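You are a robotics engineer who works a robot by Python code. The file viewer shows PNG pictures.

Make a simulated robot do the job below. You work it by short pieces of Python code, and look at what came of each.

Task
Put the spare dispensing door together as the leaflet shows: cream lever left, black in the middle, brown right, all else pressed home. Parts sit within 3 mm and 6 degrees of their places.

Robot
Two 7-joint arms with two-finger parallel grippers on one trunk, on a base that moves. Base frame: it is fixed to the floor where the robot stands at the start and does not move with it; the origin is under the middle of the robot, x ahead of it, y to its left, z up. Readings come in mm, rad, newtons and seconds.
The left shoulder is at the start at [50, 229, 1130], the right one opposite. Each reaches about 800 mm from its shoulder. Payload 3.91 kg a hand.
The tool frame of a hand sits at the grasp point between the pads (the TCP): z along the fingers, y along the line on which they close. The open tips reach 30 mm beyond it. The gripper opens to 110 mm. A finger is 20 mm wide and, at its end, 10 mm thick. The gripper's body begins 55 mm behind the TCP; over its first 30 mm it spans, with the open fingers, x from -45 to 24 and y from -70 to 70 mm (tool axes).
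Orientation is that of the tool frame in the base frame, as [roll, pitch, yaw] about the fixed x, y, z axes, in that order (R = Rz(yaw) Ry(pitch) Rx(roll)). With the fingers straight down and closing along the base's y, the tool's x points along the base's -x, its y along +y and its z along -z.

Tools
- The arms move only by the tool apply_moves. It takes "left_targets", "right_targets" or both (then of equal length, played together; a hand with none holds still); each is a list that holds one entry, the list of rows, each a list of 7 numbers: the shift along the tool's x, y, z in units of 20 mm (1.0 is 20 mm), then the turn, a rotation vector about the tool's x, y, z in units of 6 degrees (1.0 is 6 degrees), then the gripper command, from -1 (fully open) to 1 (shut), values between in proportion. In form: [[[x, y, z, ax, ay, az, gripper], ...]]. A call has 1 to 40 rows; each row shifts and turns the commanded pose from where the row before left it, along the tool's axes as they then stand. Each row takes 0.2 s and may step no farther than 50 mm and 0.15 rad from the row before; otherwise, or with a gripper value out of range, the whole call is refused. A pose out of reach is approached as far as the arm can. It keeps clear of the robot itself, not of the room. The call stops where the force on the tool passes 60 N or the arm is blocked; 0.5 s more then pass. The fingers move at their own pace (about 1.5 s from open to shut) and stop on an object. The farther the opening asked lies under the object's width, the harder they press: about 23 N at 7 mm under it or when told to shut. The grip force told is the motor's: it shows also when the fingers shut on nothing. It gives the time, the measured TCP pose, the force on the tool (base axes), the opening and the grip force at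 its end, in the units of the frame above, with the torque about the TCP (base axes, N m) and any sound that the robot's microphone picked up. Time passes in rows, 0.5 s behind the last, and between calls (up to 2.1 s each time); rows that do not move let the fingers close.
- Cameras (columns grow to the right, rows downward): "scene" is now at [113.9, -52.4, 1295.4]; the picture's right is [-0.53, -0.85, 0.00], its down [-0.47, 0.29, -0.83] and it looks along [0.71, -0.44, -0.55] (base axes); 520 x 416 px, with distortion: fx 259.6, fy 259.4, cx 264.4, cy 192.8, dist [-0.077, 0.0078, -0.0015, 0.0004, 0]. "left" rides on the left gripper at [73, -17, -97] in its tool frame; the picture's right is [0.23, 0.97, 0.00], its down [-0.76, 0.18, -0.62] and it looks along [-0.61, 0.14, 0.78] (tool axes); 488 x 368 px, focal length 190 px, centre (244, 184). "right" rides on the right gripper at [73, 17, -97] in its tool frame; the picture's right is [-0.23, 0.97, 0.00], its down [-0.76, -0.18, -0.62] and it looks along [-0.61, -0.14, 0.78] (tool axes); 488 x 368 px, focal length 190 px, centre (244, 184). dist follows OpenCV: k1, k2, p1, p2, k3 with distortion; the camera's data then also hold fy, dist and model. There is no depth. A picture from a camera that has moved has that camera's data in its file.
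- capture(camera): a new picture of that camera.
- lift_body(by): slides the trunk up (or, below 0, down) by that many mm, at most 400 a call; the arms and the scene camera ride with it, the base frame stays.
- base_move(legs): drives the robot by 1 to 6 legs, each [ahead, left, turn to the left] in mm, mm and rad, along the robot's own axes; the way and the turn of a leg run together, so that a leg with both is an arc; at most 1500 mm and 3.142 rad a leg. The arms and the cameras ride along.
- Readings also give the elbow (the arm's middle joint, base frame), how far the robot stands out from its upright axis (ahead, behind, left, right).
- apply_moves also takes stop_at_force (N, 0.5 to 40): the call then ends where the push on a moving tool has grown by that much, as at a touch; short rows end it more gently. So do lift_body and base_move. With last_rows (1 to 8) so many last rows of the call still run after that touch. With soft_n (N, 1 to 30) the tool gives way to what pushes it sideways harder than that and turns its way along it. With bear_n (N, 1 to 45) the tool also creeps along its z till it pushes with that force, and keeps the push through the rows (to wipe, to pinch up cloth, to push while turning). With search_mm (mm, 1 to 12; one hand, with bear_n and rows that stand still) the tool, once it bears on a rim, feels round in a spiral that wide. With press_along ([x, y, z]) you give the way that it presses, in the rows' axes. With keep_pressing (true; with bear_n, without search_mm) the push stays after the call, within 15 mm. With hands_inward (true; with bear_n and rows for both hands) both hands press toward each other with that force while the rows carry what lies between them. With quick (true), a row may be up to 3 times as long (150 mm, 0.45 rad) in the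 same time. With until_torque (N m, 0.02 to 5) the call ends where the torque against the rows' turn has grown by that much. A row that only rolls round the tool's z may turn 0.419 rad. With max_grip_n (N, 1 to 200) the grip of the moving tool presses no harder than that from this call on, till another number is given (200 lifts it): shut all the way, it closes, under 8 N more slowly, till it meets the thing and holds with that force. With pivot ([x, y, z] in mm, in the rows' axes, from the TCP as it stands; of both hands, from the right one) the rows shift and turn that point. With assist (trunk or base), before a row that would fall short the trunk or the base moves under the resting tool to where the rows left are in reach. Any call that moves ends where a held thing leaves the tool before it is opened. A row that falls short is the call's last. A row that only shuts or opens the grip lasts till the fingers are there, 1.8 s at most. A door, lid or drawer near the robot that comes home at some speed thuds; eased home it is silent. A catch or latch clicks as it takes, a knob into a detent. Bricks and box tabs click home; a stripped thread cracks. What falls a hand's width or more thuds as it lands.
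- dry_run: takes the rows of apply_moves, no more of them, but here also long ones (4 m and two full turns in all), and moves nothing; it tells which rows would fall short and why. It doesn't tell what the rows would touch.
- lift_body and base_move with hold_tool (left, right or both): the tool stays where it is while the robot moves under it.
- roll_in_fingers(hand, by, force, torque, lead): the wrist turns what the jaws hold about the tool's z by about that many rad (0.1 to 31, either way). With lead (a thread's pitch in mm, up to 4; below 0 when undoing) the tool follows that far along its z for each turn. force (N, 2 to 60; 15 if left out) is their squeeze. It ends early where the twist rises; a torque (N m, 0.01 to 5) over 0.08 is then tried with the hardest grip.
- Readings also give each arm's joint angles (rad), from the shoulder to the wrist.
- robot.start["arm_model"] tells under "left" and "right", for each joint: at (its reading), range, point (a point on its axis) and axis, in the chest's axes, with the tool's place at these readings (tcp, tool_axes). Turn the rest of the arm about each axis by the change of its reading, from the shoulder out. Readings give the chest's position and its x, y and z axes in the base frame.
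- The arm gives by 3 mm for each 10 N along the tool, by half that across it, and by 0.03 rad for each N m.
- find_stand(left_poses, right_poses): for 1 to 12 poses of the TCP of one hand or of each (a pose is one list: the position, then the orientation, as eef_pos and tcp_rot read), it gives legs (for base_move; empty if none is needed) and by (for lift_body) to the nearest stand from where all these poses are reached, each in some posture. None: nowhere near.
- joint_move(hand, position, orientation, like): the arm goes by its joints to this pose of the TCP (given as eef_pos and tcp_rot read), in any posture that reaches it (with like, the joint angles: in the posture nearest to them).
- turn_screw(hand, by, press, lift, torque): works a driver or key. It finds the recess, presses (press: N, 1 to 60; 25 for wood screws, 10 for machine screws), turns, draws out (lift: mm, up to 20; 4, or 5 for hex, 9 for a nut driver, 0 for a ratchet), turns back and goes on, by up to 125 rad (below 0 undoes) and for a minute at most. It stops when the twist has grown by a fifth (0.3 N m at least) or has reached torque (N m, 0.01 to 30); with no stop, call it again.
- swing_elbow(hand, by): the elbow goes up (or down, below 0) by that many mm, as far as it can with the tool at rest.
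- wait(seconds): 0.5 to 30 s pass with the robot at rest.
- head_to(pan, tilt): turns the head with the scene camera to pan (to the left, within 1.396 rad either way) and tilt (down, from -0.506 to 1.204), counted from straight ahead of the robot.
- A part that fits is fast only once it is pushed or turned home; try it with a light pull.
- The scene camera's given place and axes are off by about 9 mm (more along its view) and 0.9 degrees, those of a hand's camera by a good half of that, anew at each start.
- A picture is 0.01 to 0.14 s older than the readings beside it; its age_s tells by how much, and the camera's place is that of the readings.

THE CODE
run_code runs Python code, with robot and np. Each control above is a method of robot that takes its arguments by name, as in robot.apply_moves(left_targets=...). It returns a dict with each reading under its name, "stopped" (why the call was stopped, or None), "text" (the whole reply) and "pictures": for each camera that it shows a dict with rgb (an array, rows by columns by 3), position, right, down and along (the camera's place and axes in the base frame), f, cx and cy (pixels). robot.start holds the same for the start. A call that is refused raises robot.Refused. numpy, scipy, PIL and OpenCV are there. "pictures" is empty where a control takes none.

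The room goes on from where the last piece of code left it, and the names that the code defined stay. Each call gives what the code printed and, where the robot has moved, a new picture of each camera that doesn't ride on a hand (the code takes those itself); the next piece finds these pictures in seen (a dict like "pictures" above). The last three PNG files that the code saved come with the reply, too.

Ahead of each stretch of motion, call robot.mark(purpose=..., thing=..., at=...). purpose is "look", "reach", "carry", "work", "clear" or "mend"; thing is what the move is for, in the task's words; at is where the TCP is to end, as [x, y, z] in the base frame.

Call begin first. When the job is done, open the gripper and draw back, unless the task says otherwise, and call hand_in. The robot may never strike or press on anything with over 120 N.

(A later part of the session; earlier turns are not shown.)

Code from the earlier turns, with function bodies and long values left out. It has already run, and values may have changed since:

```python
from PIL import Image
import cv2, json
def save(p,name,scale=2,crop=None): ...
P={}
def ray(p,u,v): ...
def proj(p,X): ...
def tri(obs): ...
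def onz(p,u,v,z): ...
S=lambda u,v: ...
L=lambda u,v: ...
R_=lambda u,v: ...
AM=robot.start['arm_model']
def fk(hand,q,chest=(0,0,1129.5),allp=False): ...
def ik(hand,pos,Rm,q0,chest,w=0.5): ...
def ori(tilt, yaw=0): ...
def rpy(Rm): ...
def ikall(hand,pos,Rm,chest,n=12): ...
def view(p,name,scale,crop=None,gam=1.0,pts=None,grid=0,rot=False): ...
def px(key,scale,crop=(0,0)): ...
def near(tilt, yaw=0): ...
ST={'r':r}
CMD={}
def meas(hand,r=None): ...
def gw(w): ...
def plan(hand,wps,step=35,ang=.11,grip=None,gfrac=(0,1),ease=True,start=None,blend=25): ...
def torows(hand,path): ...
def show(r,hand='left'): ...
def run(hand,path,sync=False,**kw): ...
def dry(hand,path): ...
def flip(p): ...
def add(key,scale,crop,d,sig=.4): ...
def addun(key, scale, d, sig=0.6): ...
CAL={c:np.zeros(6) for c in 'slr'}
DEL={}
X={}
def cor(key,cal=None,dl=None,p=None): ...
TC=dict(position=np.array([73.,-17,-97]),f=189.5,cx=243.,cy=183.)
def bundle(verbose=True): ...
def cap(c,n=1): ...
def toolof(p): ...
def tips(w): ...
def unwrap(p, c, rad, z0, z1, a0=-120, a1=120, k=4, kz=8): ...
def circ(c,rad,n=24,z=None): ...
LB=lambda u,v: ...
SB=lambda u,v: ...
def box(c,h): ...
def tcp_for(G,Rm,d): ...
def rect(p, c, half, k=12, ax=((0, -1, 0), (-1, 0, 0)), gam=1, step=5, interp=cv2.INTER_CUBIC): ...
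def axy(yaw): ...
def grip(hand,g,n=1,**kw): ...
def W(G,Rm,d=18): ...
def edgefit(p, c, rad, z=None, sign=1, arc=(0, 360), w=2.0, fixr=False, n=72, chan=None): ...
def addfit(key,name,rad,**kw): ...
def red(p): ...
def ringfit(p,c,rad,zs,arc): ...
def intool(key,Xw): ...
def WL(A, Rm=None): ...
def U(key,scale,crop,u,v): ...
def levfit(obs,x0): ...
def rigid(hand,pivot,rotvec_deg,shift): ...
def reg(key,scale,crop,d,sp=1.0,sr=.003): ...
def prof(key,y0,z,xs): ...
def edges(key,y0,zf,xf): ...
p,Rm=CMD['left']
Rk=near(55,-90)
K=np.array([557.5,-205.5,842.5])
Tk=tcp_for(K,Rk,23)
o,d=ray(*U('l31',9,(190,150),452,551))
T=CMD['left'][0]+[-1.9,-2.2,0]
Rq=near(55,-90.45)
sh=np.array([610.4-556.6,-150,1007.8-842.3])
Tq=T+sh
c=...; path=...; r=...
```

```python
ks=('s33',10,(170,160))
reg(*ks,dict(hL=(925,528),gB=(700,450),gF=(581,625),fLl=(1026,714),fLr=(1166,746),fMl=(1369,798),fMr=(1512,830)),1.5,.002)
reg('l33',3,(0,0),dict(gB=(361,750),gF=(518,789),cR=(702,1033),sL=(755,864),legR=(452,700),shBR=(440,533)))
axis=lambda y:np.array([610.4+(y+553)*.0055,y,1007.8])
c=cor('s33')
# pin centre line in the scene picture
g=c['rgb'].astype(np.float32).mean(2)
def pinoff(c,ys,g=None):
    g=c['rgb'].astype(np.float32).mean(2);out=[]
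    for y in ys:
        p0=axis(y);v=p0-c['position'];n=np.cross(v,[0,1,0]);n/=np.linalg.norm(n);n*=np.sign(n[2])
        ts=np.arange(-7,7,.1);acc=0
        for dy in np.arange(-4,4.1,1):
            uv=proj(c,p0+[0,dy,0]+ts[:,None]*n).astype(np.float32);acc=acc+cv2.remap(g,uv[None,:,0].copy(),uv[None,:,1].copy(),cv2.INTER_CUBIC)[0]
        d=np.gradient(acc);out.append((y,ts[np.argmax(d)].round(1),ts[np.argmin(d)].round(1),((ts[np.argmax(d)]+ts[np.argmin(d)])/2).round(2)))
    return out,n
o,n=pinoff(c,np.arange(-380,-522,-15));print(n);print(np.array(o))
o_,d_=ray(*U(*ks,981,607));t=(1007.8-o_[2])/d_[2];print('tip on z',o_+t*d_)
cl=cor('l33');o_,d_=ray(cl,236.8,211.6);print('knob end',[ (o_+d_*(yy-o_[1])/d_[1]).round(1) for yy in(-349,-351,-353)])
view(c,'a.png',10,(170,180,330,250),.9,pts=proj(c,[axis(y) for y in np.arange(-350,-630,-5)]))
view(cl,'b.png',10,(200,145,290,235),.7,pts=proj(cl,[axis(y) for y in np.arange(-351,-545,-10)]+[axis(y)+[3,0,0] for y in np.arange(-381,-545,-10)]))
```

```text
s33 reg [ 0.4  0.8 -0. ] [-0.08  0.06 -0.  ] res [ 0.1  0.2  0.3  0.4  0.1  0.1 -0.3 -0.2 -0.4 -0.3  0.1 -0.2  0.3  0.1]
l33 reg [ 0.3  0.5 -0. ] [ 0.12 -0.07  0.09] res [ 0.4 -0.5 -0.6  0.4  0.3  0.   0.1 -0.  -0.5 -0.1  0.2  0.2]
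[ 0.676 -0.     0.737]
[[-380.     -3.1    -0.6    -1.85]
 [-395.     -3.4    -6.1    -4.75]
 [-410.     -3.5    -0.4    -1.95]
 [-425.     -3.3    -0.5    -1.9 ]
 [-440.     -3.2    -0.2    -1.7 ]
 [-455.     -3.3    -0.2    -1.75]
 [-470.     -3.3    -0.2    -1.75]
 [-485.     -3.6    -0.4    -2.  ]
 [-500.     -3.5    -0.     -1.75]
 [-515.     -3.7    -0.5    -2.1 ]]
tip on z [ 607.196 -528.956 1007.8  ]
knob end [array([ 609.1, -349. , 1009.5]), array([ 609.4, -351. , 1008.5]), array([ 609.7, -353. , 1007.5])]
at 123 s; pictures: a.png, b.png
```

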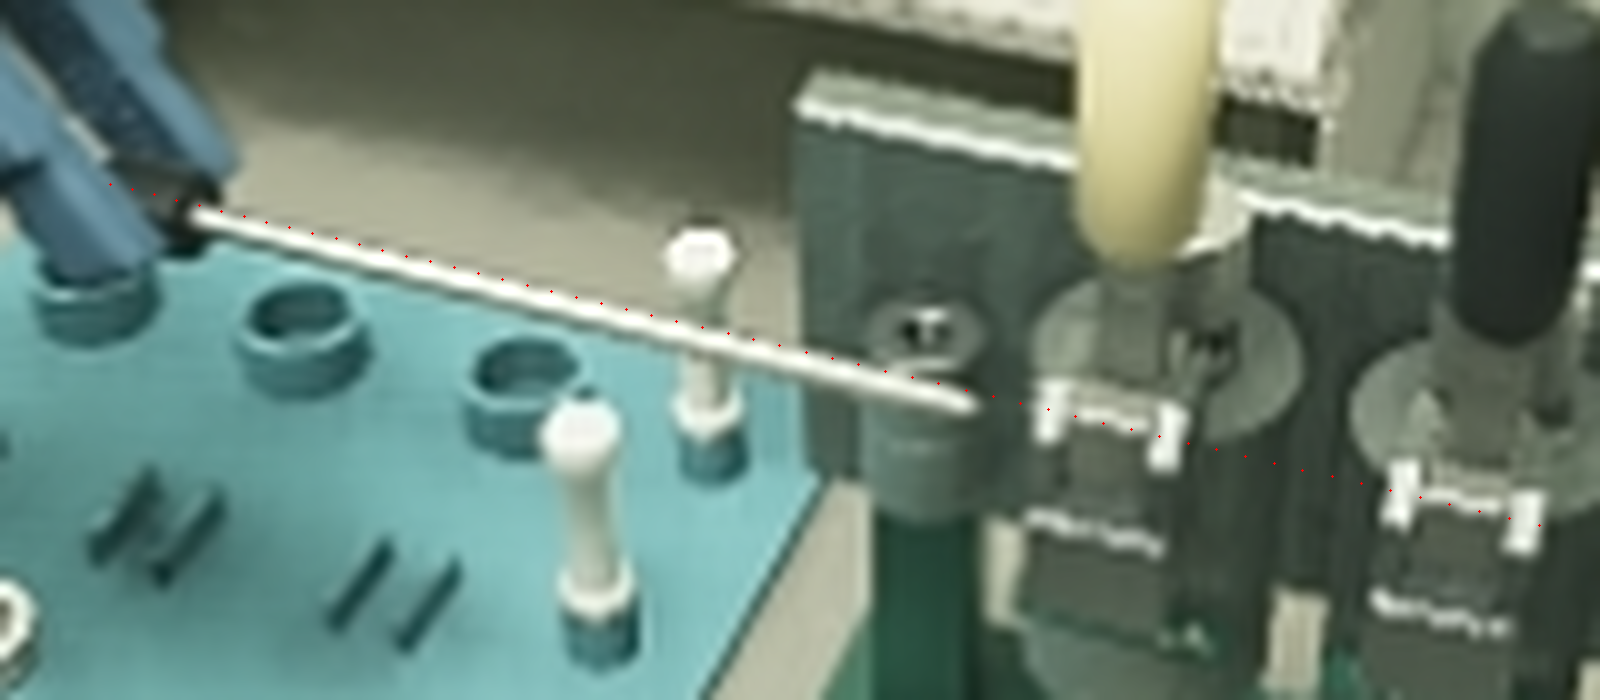

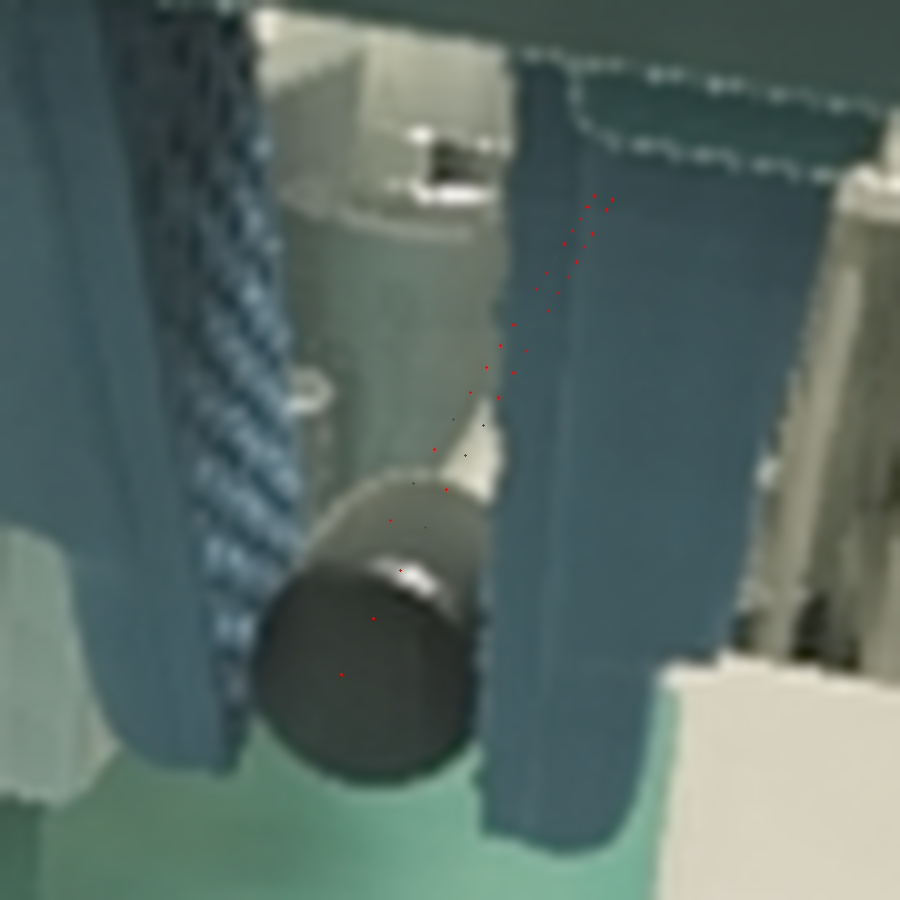

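```python
p,Rm=CMD['left'];p1=p+[2.1,-3,.6]
dirn=np.array([-.0055,-1,0])
robot.mark(purpose='work',thing='pivot pin through the levers',at=(p1+167*dirn).tolist())
path=[(p1,Rm,1.)]+plan('left',[(p1+40*dirn,Rm)],step=3.5,ease=False,start=(p1,Rm));path+=[path[-1]]*2
r=run('left',path,stop_at_force=4)
P['s34']=cap('scene',8);view(cor('s34'),'c.png',10,(190,160,350,260),.7,grid=10)
```

```text
t=126.6 left pos [ 609.9 -386.6 1028.4] cmd [ 611.3 -387.5 1027.4] rot err deg [-0.2 -0.   0.1] F [0.0, 0.0, -0.3] M [0.0, 0.02, 0.02] w 16.9 gf 22.8 stopped None
   | left joints allow a turn about the tool's z of: [1.92, -4.189]
at 127 s; pictures: scene, c.png
```

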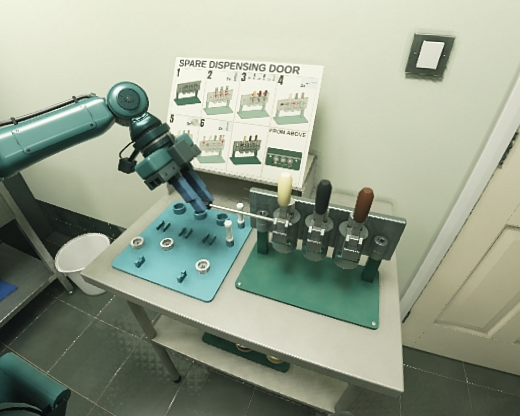

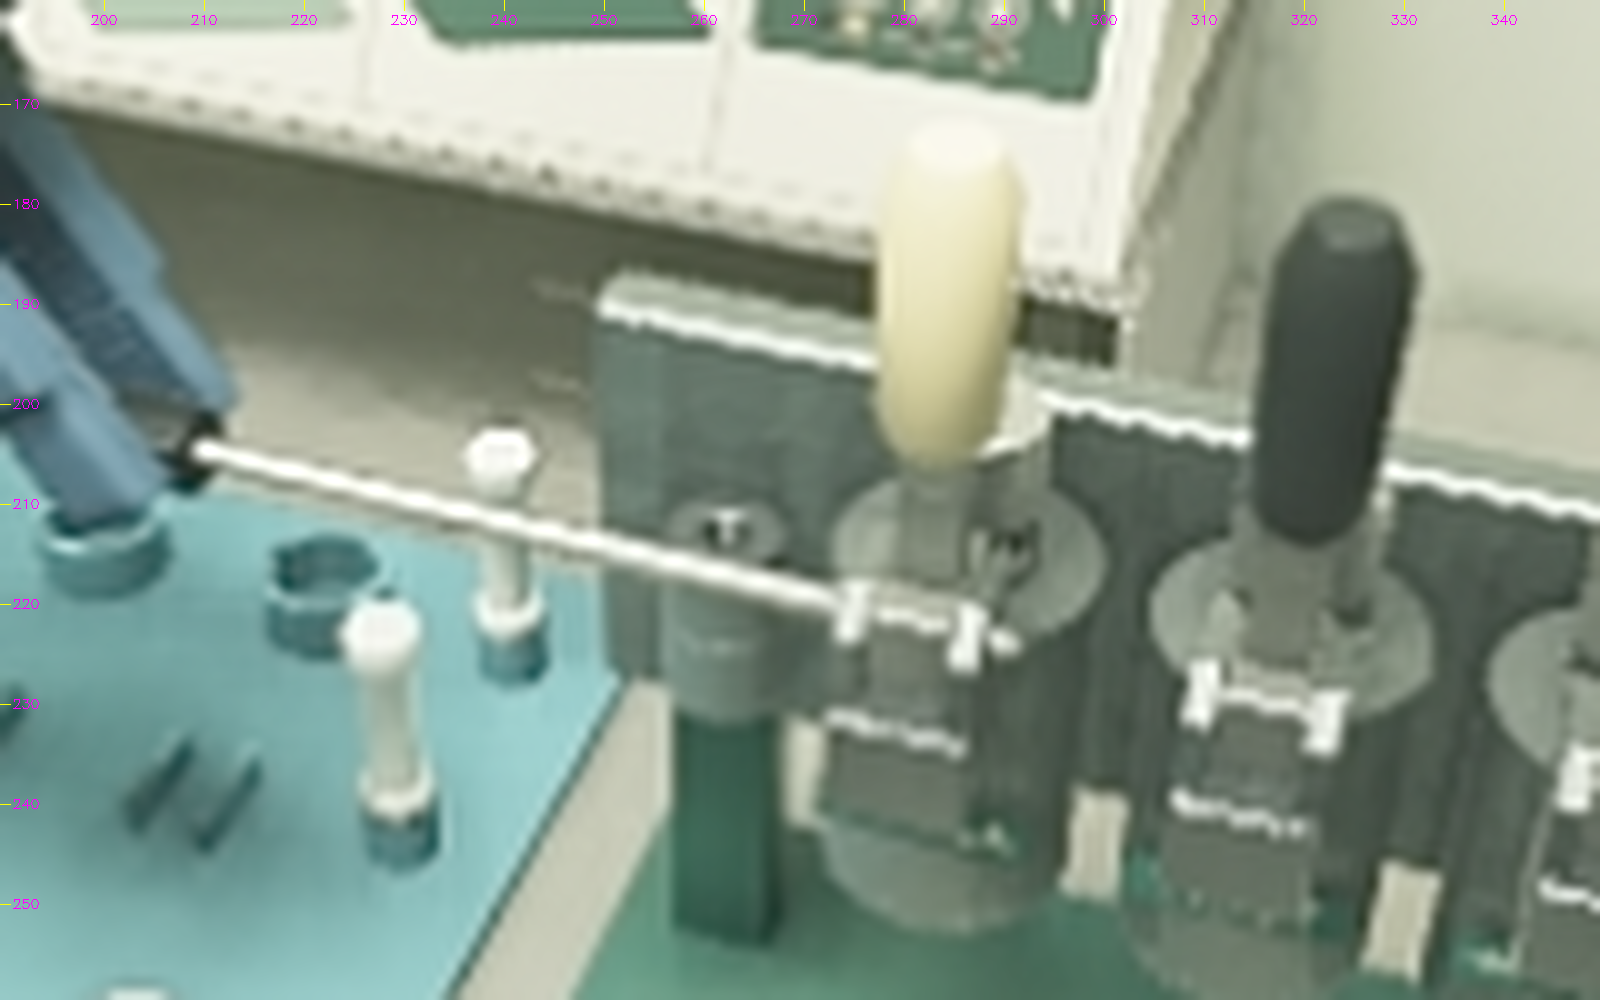

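```python
p,Rm=CMD['left'];pin0=p.copy()
path=plan('left',[(p+121*dirn,Rm)],step=5,ease=False)+[(p+s*dirn,Rm,1.) for s in(123.5,126,128,130,131.5,131.5)]
r=run('left',path,stop_at_force=12)
print('travel',(meas('left')[0]-pin0))
P['s35']=cap('scene',8);view(cor('s35'),'a.png',9,(235,150,400,270),.7,grid=10)
P['l35']=flip(cap('left',8));view(cor('l35'),'b.png',6,(150,130,350,280),.7,grid=10)
P['r35']=flip(cap('right',8));view(cor('r35'),'c.png',12,(0,195,120,275),.7,grid=10)
```

```text
t=133.3 left pos [ 608.5 -513.6 1028.9] cmd [ 610.6 -519.  1027.4] rot err deg [-0.   0.1 -0.1] F [-0.6, 4.4, 0.7] M [0.02, 0.06, -0.03] w 16.9 gf 23.0 stopped stopped in row 31 (left hand): the force on the tool changed by as much as was asked; the commanded pose now lies on the row's line, as far along as the tool got
   | left joints allow a turn about the tool's z of: [2.269, -4.189]
   | heard: snap
   | stopped in row 31 (left hand): the force on the tool changed by as much as was asked; the commanded pose now lies on the row's line, as far along as the tool got
travel [  -2.78  -126.092    1.46 ]
at 133 s; pictures: scene, a.png, b.png, c.png
```

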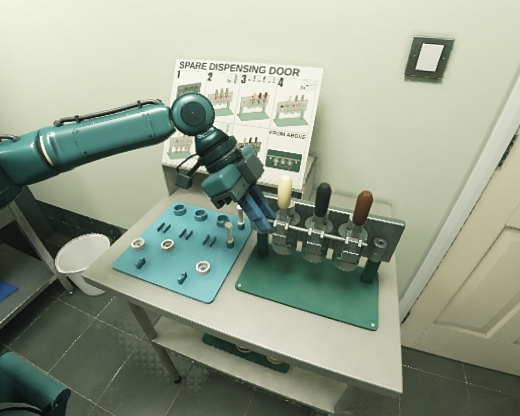

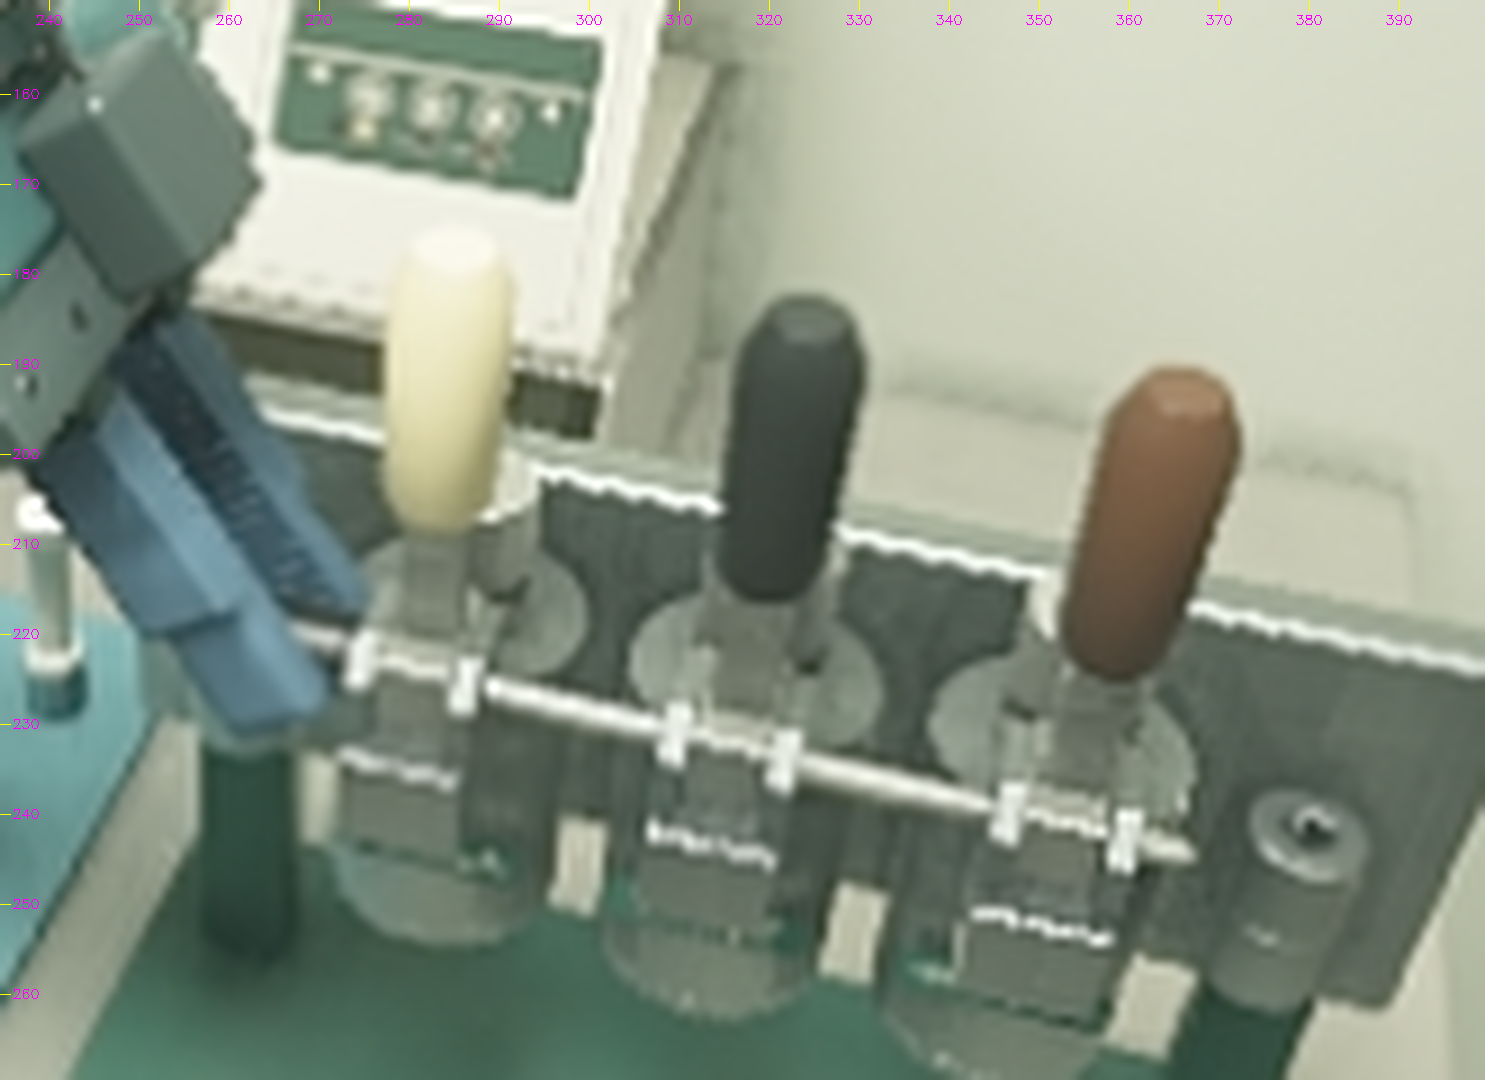

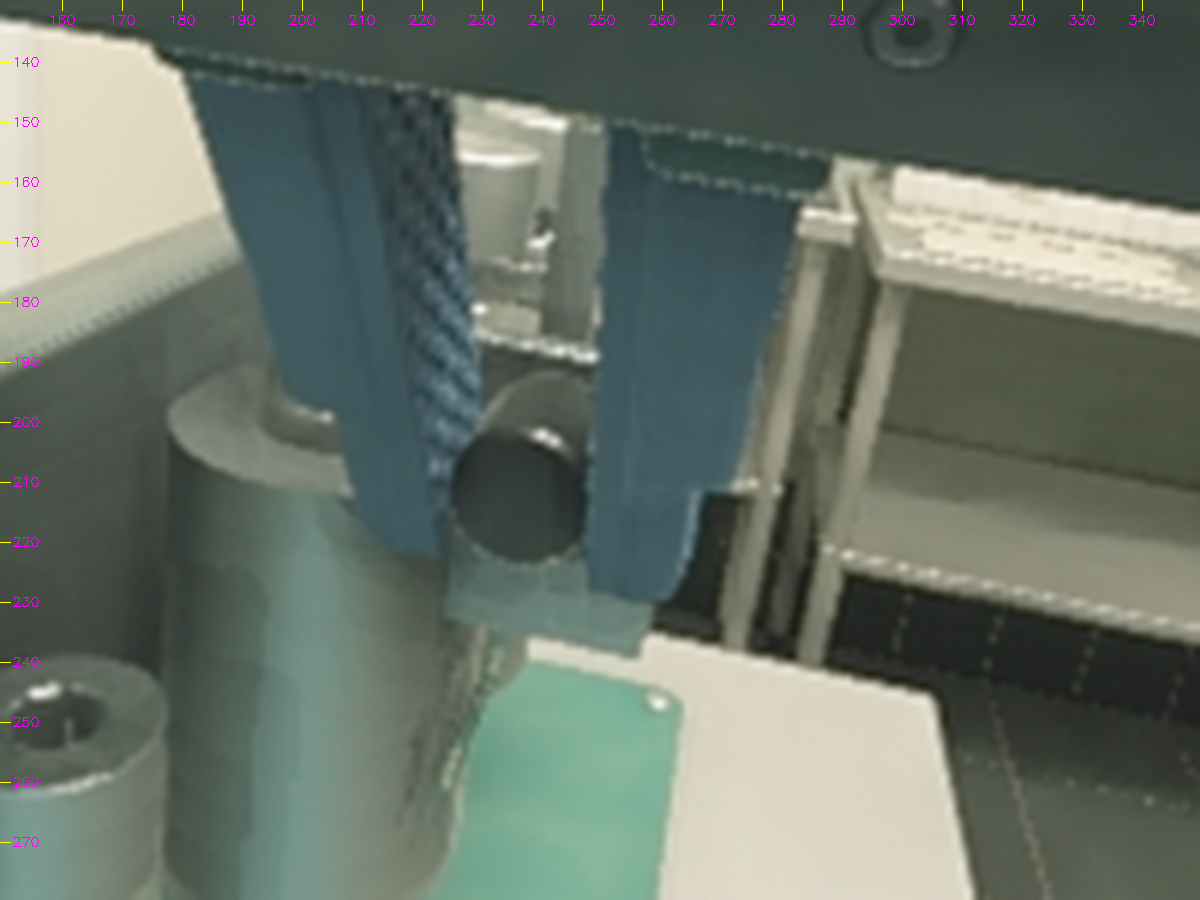

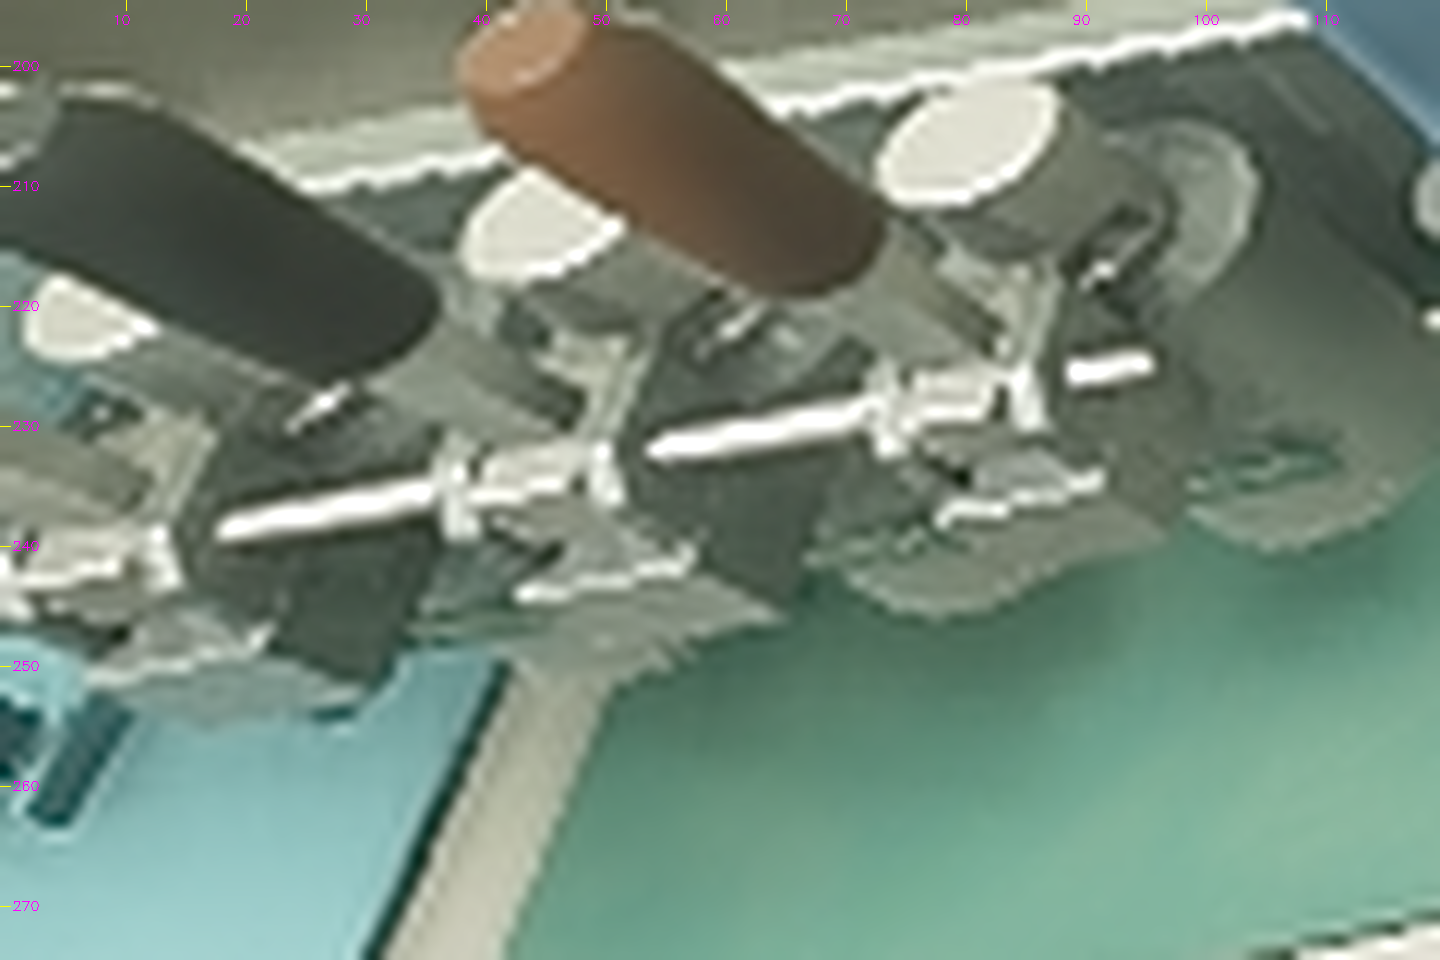

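```python
c=cor('l31')
print('cap outer',edgefit(c,X['cL'],16,sign=-1,arc=(-150,-30),w=2.5),edgefit(c,X['cL'],16,sign=-1,arc=(0,360),w=2.5),'inner',edgefit(c,X['cL'],11.5,sign=1,arc=(-20,200),w=2.5))
c33=cor('l33');print(edgefit(c33,X['cR'],16,sign=-1,w=2.5),edgefit(c33,X['cR'],11.5,sign=1,w=2.5))
a=unwrap(c,X['cL'],16,818,845,-170,10,4,12)
b=unwrap(cor('l9'),X['bM'],25.5,915,965,-70,110,4,6)
Image.fromarray(np.vstack([a,b])).save('a.png')
c=cor('l11');v=X['bL'][:2]-c['position'][:2];v/=np.linalg.norm(v);print(c['position'])
Image.fromarray(rect(c,[*X['bL'][:2],930],(45,30),14,((v[1],-v[0],0),(0,0,-1)),.7)).save('b.png')
view(cor('l2'),'c.png',16,(235,305,305,345),1.0,grid=5)
```

```text
cap outer (array([ 605.331, -190.994,  838.797]), np.float64(15.544386601536523), np.float64(0.1279758349220879)) (array([ 605.452, -191.394,  838.797]), np.float64(15.855526599453286), np.float64(0.22863118516936673)) inner (array([ 605.294, -191.264,  838.797]), np.float64(11.046442172979763), np.float64(0.24523424150260498))
(array([ 597.367, -380.964,  839.027]), np.float64(15.745956297214056), np.float64(0.13419178678065902)) (array([ 597.413, -381.031,  839.027]), np.float64(10.886361511795057), np.float64(0.46309251986483146))
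[ 685.082 -130.506  998.948]
at 133 s; pictures: a.png, b.png, c.png
```

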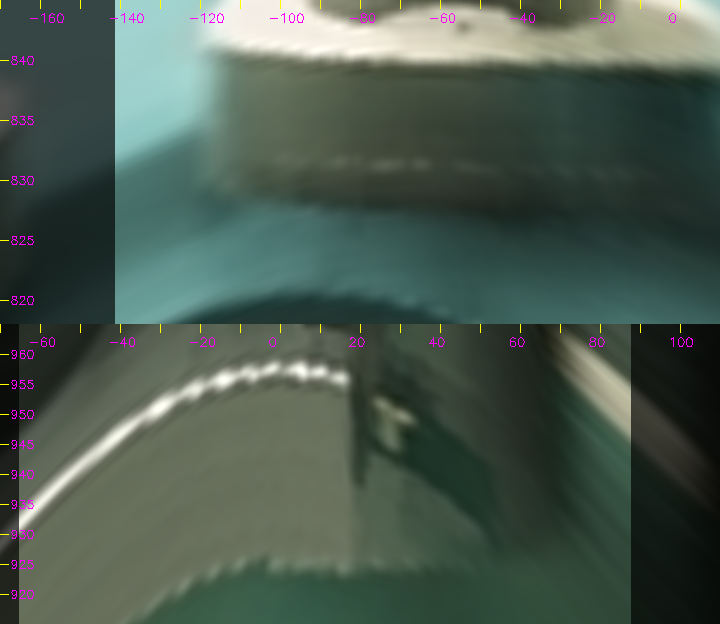

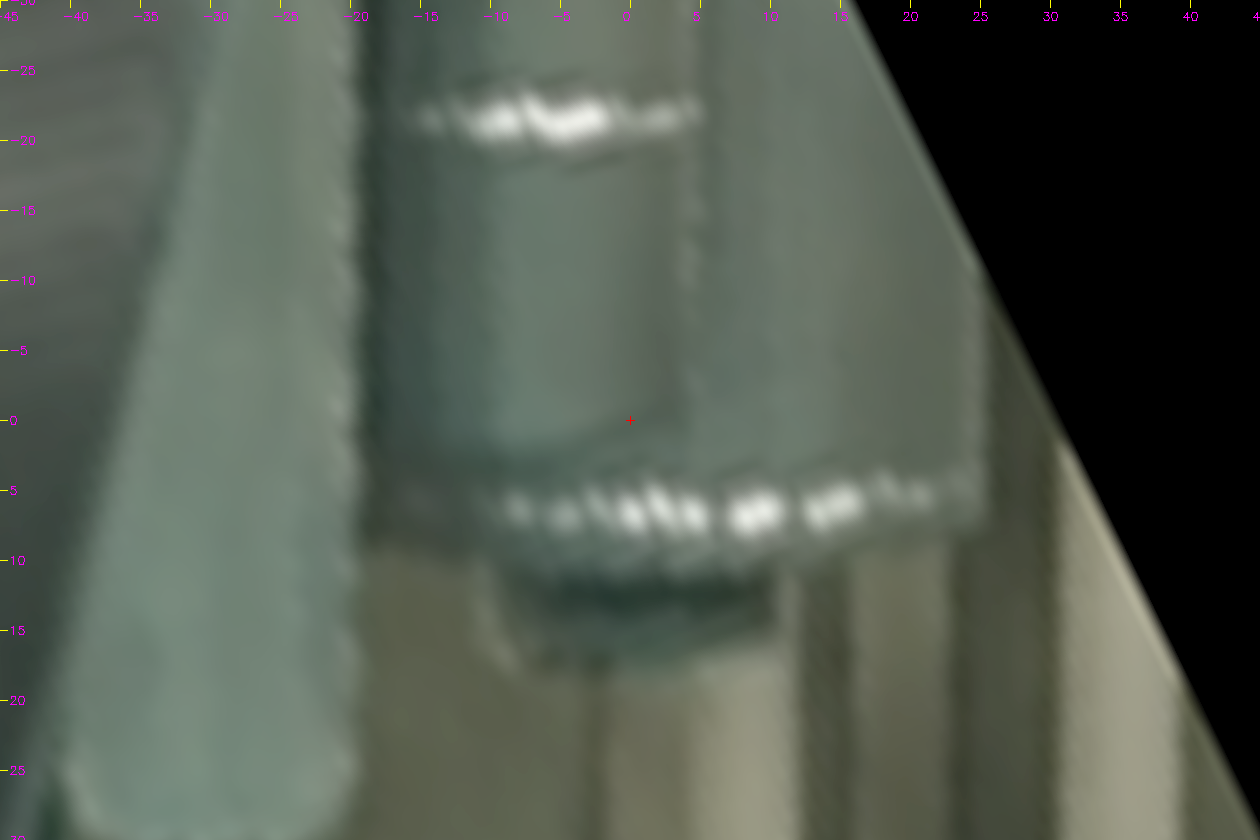

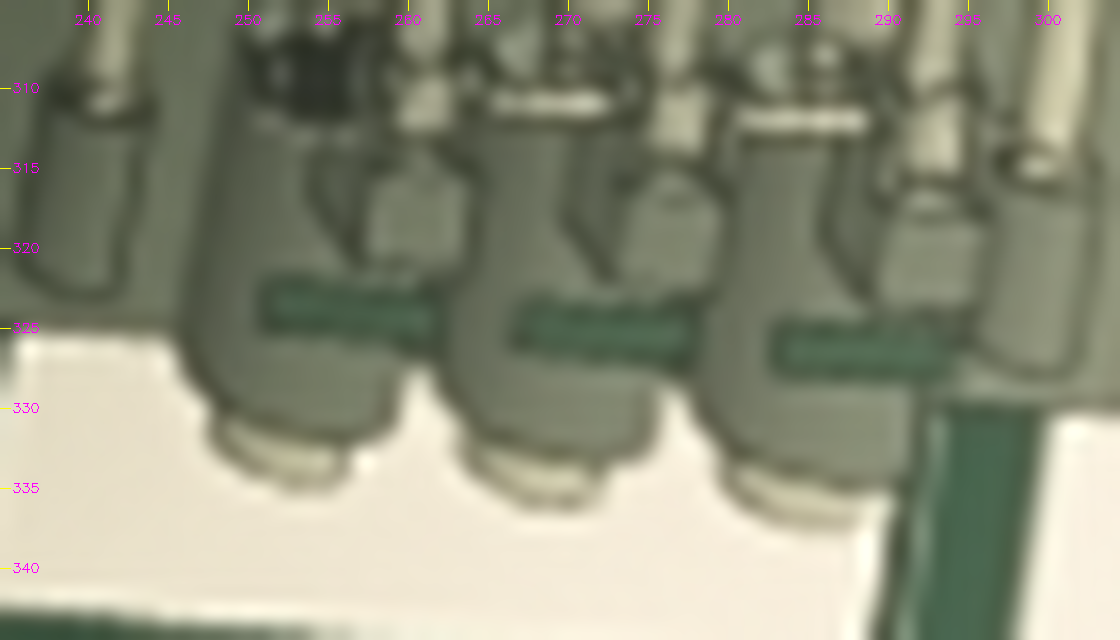

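```python
c=cor('l31');cl=np.array([605.4,-191.2,838.8])
v=cl[:2]-c['position'][:2];v/=np.linalg.norm(v)
for name,(uu,vv),rr in [('far floor',(390,268),11),('far rim',(385,163),11),('near bottom',(335,517),-15.7),('near top',(340,343),-15.7)]:
    o,d=ray(*U('l31',10,(130,185),uu,vv));t=(np.dot(cl[:2]-o[:2],v)+rr)/np.dot(d[:2],v);print(name,o+t*d)
# leaflet plane
n=np.cross([0,1,0],np.array([961.5,0,1183])-[819,0,942]);up=np.array([.5,0,.866])
o=X['shBL']
Image.fromarray(rect(cor('l2'),o+up*62+[0,-262,0],(42,42),14,((0,-1,0),tuple(-up)),.8)).save('a.png')
Image.fromarray(rect(cor('l2'),o+up*62+[0,-157,0],(42,42),14,((0,-1,0),tuple(-up)),1.6)).save('b.png')
```

```text
far floor [ 610.233 -201.13   830.229]
far rim [ 610.709 -200.843  838.844]
near bottom [ 599.028 -176.711  826.293]
near top [ 598.96  -176.751  838.569]
at 133 s; pictures: a.png, b.png
```

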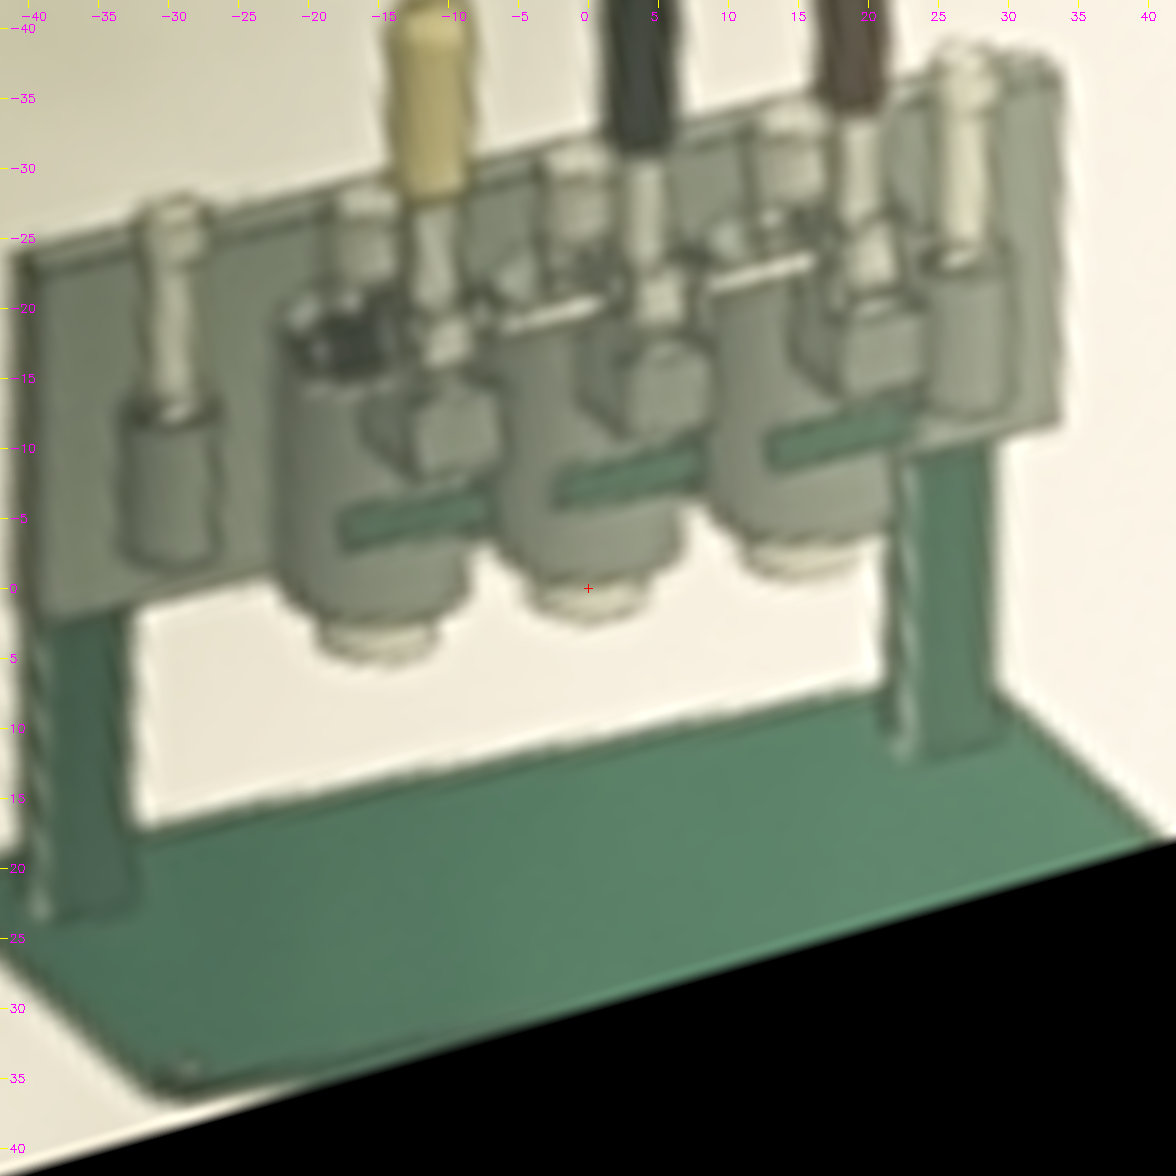

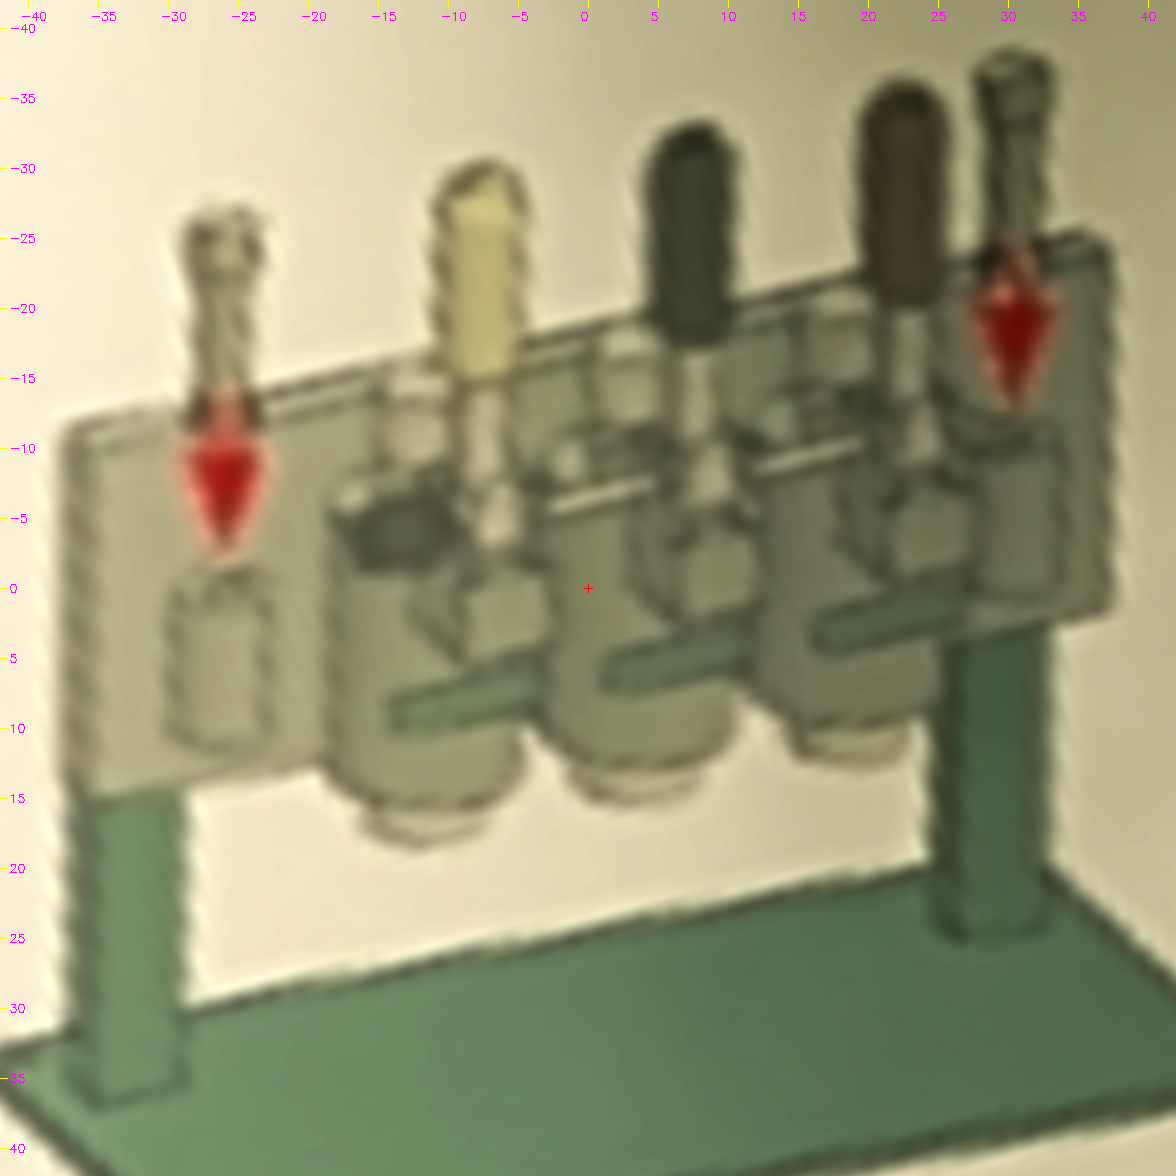

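```python
CMD['left']=(np.array([610.6,-514.6,1027.4]),Rq)
ch=np.array(ST['r']['chest position']);print(ch,ST['r']['right_joint angles'],ST['r']['right_eef_pos'])
def RT(C,yaw,d=21,tilt=0):  # right hand round a cap whose top centre is C: finger's top edge 3 mm under the cap's top
    Rm=ori(tilt,yaw);return (np.array(C,float)-d*Rm[:,2]-13*Rm[:,0],Rm)
poses=[RT([515,-570,905],45),RT([644,-553,900],18),RT([644,-553,922],18),RT([644,-613,922],15),RT([644,-673,922],12)]
sol=ikall('right',*poses[0],ch,30)
rg=np.array(AM['right']['range']);seen_=[]
for q in sol:
    qs=[q];ok=True
    for ps in poses[1:]:
        q2,e=ik('right',ps[0],ps[1],qs[-1],ch);qs.append(q2);ok&=e<1
    qs=np.array(qs);mg=min((qs-rg[:,0]).min(),(rg[:,1]-qs).min())
    if ok: seen_.append((mg,qs))
seen_.sort(key=lambda t:-t[0])
for mg,qs in seen_[:10]: print(round(mg,2),qs[0],qs[2],fk('right',qs[0],ch,True)[2][3].round())
print(robot.find_stand(right_poses=[list(map(float,p))+rpy(Rm) for p,Rm in poses])['text'])
for H_,yw in(([515,-570,905],45),([520,-600,905],35),([520,-540,905],55),([530,-600,930],45),([560,-480,905],50)):
    p,Rm=RT(H_,yw);print(H_,yw,robot.find_stand(right_poses=[list(map(float,p))+rpy(Rm)])['text'].replace('\n',' '))
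```

```text
[ 164.9 -656.  1140.2] [0.03, 2.21, 0.661, 1.894, -0.7, 1.876, -2.457] [451.1, -958.2, 1251.4]
0.4 [ 0.129  0.432 -1.148  2.115 -0.897 -0.479 -1.99 ] [ 0.244  0.019 -1.024  1.756 -1.051 -0.804 -1.98 ] [ 260. -998.  854.]
0.4 [ 0.125  0.431 -1.144  2.115 -0.895 -0.476 -1.994] [ 0.242  0.018 -1.021  1.756 -1.052 -0.801 -1.982] [ 259. -998.  854.]
0.4 [ 0.164  0.446 -1.183  2.115 -0.919 -0.507 -1.943] [ 0.273  0.036 -1.053  1.756 -1.039 -0.834 -1.956] [  269. -1002.   858.]
0.4 [ 0.254  0.474 -1.275  2.115 -0.959 -0.579 -1.842] [ 0.346  0.074 -1.128  1.756 -1.009 -0.907 -1.898] [  292. -1010.   866.]
0.4 [ 0.513  0.513 -1.537  2.115 -0.998 -0.777 -1.631] [ 0.557  0.147 -1.344  1.756 -0.909 -1.094 -1.743] [  353. -1020.   897.]
0.4 [ 0.529  0.513 -1.553  2.115 -0.998 -0.789 -1.62 ] [ 0.57   0.15  -1.357  1.756 -0.903 -1.105 -1.733] [  356. -1020.   899.]
0.4 [ 0.549  0.513 -1.574  2.115 -0.998 -0.804 -1.606] [ 0.587  0.154 -1.374  1.756 -0.894 -1.119 -1.721] [  361. -1020.   901.]
0.4 [ 0.582  0.512 -1.606  2.115 -0.998 -0.829 -1.584] [ 0.614  0.159 -1.402  1.756 -0.88  -1.14  -1.702] [  368. -1020.   906.]
0.4 [ 0.682  0.505 -1.708  2.115 -0.992 -0.905 -1.52 ] [ 0.697  0.169 -1.487  1.756 -0.835 -1.205 -1.641] [  390. -1018.   920.]
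0.4 [ 0.716  0.5   -1.743  2.115 -0.988 -0.931 -1.498] [ 0.726  0.171 -1.516  1.756 -0.819 -1.226 -1.62 ] [  397. -1016.   926.]
solution.py:74: UserWarning: Gimbal lock detected. Setting third angle to zero since it is not possible to uniquely determine all angles.
legs: []
by: 0.0
[515, -570, 905] 45 legs: [] by: 0.0
[520, -600, 905] 35 legs: [] by: 0.0
[520, -540, 905] 55 legs: [] by: 0.0
[530, -600, 930] 45 legs: [] by: 0.0
[560, -480, 905] 50 legs: [] by: 0.0
at 133 s; pictures: scene
```

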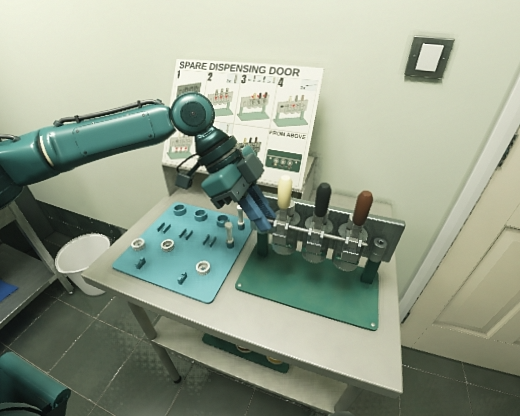

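```python
print({k:np.round(v,1).tolist() for k,v in X.items()})
print(CAL);print(list(P.keys()));print(TC)
p=cap('scene',4);P['sN']=p;view(p,'a.png',2.5)
p=flip(cap('left',4));P['lN']=p;view(p,'b.png',2.5)
print(ST['r']['text'])
```

```text
{'bL': [644.3, -553.1, 998.0], 'bM': [643.9, -613.1, 998.1], 'bR': [643.6, -673.0, 998.1], 'black': [679.0, -351.4, 931.8], 'brown': [678.9, -211.8, 932.1], 'cL': [605.1, -189.3, 838.8], 'cM': [628.0, -262.0, 838.9], 'cR': [597.1, -380.5, 839.0], 'cream': [678.7, -281.4, 932.3], 'faTR': [863.3, -531.0, 1016.3], 'gB': [755.9, -407.0, 899.1], 'gF': [686.7, -406.1, 899.0], 'hL': [656.8, -501.6, 978.4], 'hR': [656.1, -725.0, 978.5], 'legR': [821.4, -554.0, 818.9], 'p5': [831.1, -156.3, 956.1], 'p6': [836.1, -331.9, 969.8], 'pL': [757.3, -211.5, 930.7], 'pM': [757.1, -281.8, 930.7], 'pR': [756.9, -351.7, 930.5], 'sL': [589.0, -473.8, 825.8], 'sR': [587.3, -752.4, 825.9], 'shBL': [824.1, -126.5, 943.9], 'shBR': [823.4, -548.7, 944.0], 'tFL': [486.1, -110.3, 815.6], 'tFR': [487.1, -806.6, 815.5], 'tip': [557.0, -378.0, 842.1], 'eL2': [610.2, -565.0, 1008.2], 'eM2': [610.5, -624.6, 1007.2], 'fLl': [595.1, -540.7, 997.4], 'fLr': [594.9, -565.2, 998.3], 'fMl': [594.6, -600.8, 998.2], 'fMr': [594.8, -624.8, 997.8], 'eM1': [610.5, -604.8, 1007.3], 'eL1': [610.0, -545.4, 1008.2], 'fRl': [594.4, -660.5, 997.7], 'fRr': [594.5, -684.5, 997.8], 'tR': [643.5, -673.3, 1030.8], 'sB': [719.0, -474.6, 824.1], 'tM': [643.6, -613.3, 1031.1], 'heelBl': [667.8, -205.3, 846.7], 'heelBr': [667.6, -219.2, 846.9], 'heelKl': [667.6, -344.3, 846.1], 'heelKr': [667.7, -358.0, 846.4], 'eR2': [609.9, -685.0, 1007.8], 'tL': [644.3, -553.4, 1031.0], 'kS': [556.1, -219.6, 841.9]}
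{'s': array([ 6.649, -3.716, -8.784,  0.001,  0.003, -0.009]), 'l': array([ 3.067, -1.544,  5.282, -0.001,  0.002, -0.006]), 'r': array([-0.672,  1.031, -4.871,  0.008, -0.002, -0.005])}
['scene', 'left', 'right', 's1', 'l1', 'r1', 'l2', 'l3', 's3', 'l1f', 'l0f', 's0', 'l4', 'l5', 's5', 'r5', 'r0f', 'l6', 'l6b', 'l7', 's7', 'l8', 'l9', 'l10', 'l11', 'l12', 'l13', 'l14', 's14', 'l15', 's15', 'r15', 'l16', 'r16', 'l17', 'r17', 'l18', 'r18', 'l19', 'l20', 'r20', 'l21', 's21', 'l22', 'r22', 's22', 'l23', 'l24', 'r24', 'l25', 'r25', 'l26', 'l27', 's27', 'l28', 'l29', 'l30', 'l31', 's31', 'l32', 'l33', 's33', 's34', 's35', 'l35', 'r35']
{'position': array([ 72.8, -16.9, -97.2]), 'f': 189.5, 'cx': 243.0, 'cy': 183.0, 'right': array([-0.226, -0.974,  0.   ]), 'down': array([ 0.762, -0.177,  0.623]), 'along': array([-0.607,  0.141,  0.782])}
clock: 133.3
left_eef_pos: [608.5, -513.6, 1028.9]
left_tcp_rot: [-3.139, 0.611, 1.563]
left_force: [-0.6, 4.4, 0.7]
left_moment: [0.02, 0.06, -0.03]
left_gripper_width: 16.9
left_grasp_force: 23.0
left_joint angles: [1.588, 0.96, -1.456, 1.855, 2.011, -1.223, -0.726]
left_elbow: [408.0, -184.8, 1149.1]
right_eef_pos: [451.1, -958.2, 1251.4]
right_tcp_rot: [-3.14, -0.001, 3.14]
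right_force: [0.4, -0.3, -0.6]
right_moment: [-0.01, -0.02, 0.0]
right_gripper_width: 110.0
right_grasp_force: 0.1
right_joint angles: [0.03, 2.21, 0.661, 1.894, -0.7, 1.876, -2.457]
right_elbow: [224.8, -1124.3, 1336.6]
left joints allow a turn about the tool's z of: [2.269, -4.189]
trunk travel left (down, up): [-361.0, 142.0]
robot x, y, heading: [165.9, -652.2, -0.001]
stands out: [501.0, 295.0, 537.0, 545.0]
chest position: [164.9, -656.0, 1140.2]
chest axes: [[1.0, -0.0002, 0.0001], [0.0002, 1.0, -0.0005], [-0.0001, 0.0005, 1.0]]
head pan, tilt: [0.33, 0.618]
heard: snap
stopped in row 31 (left hand): the force on the tool changed by as much as was asked; the commanded pose now lies on the row's line, as far along as the tool got
at 133 s; pictures: a.png, b.png
```

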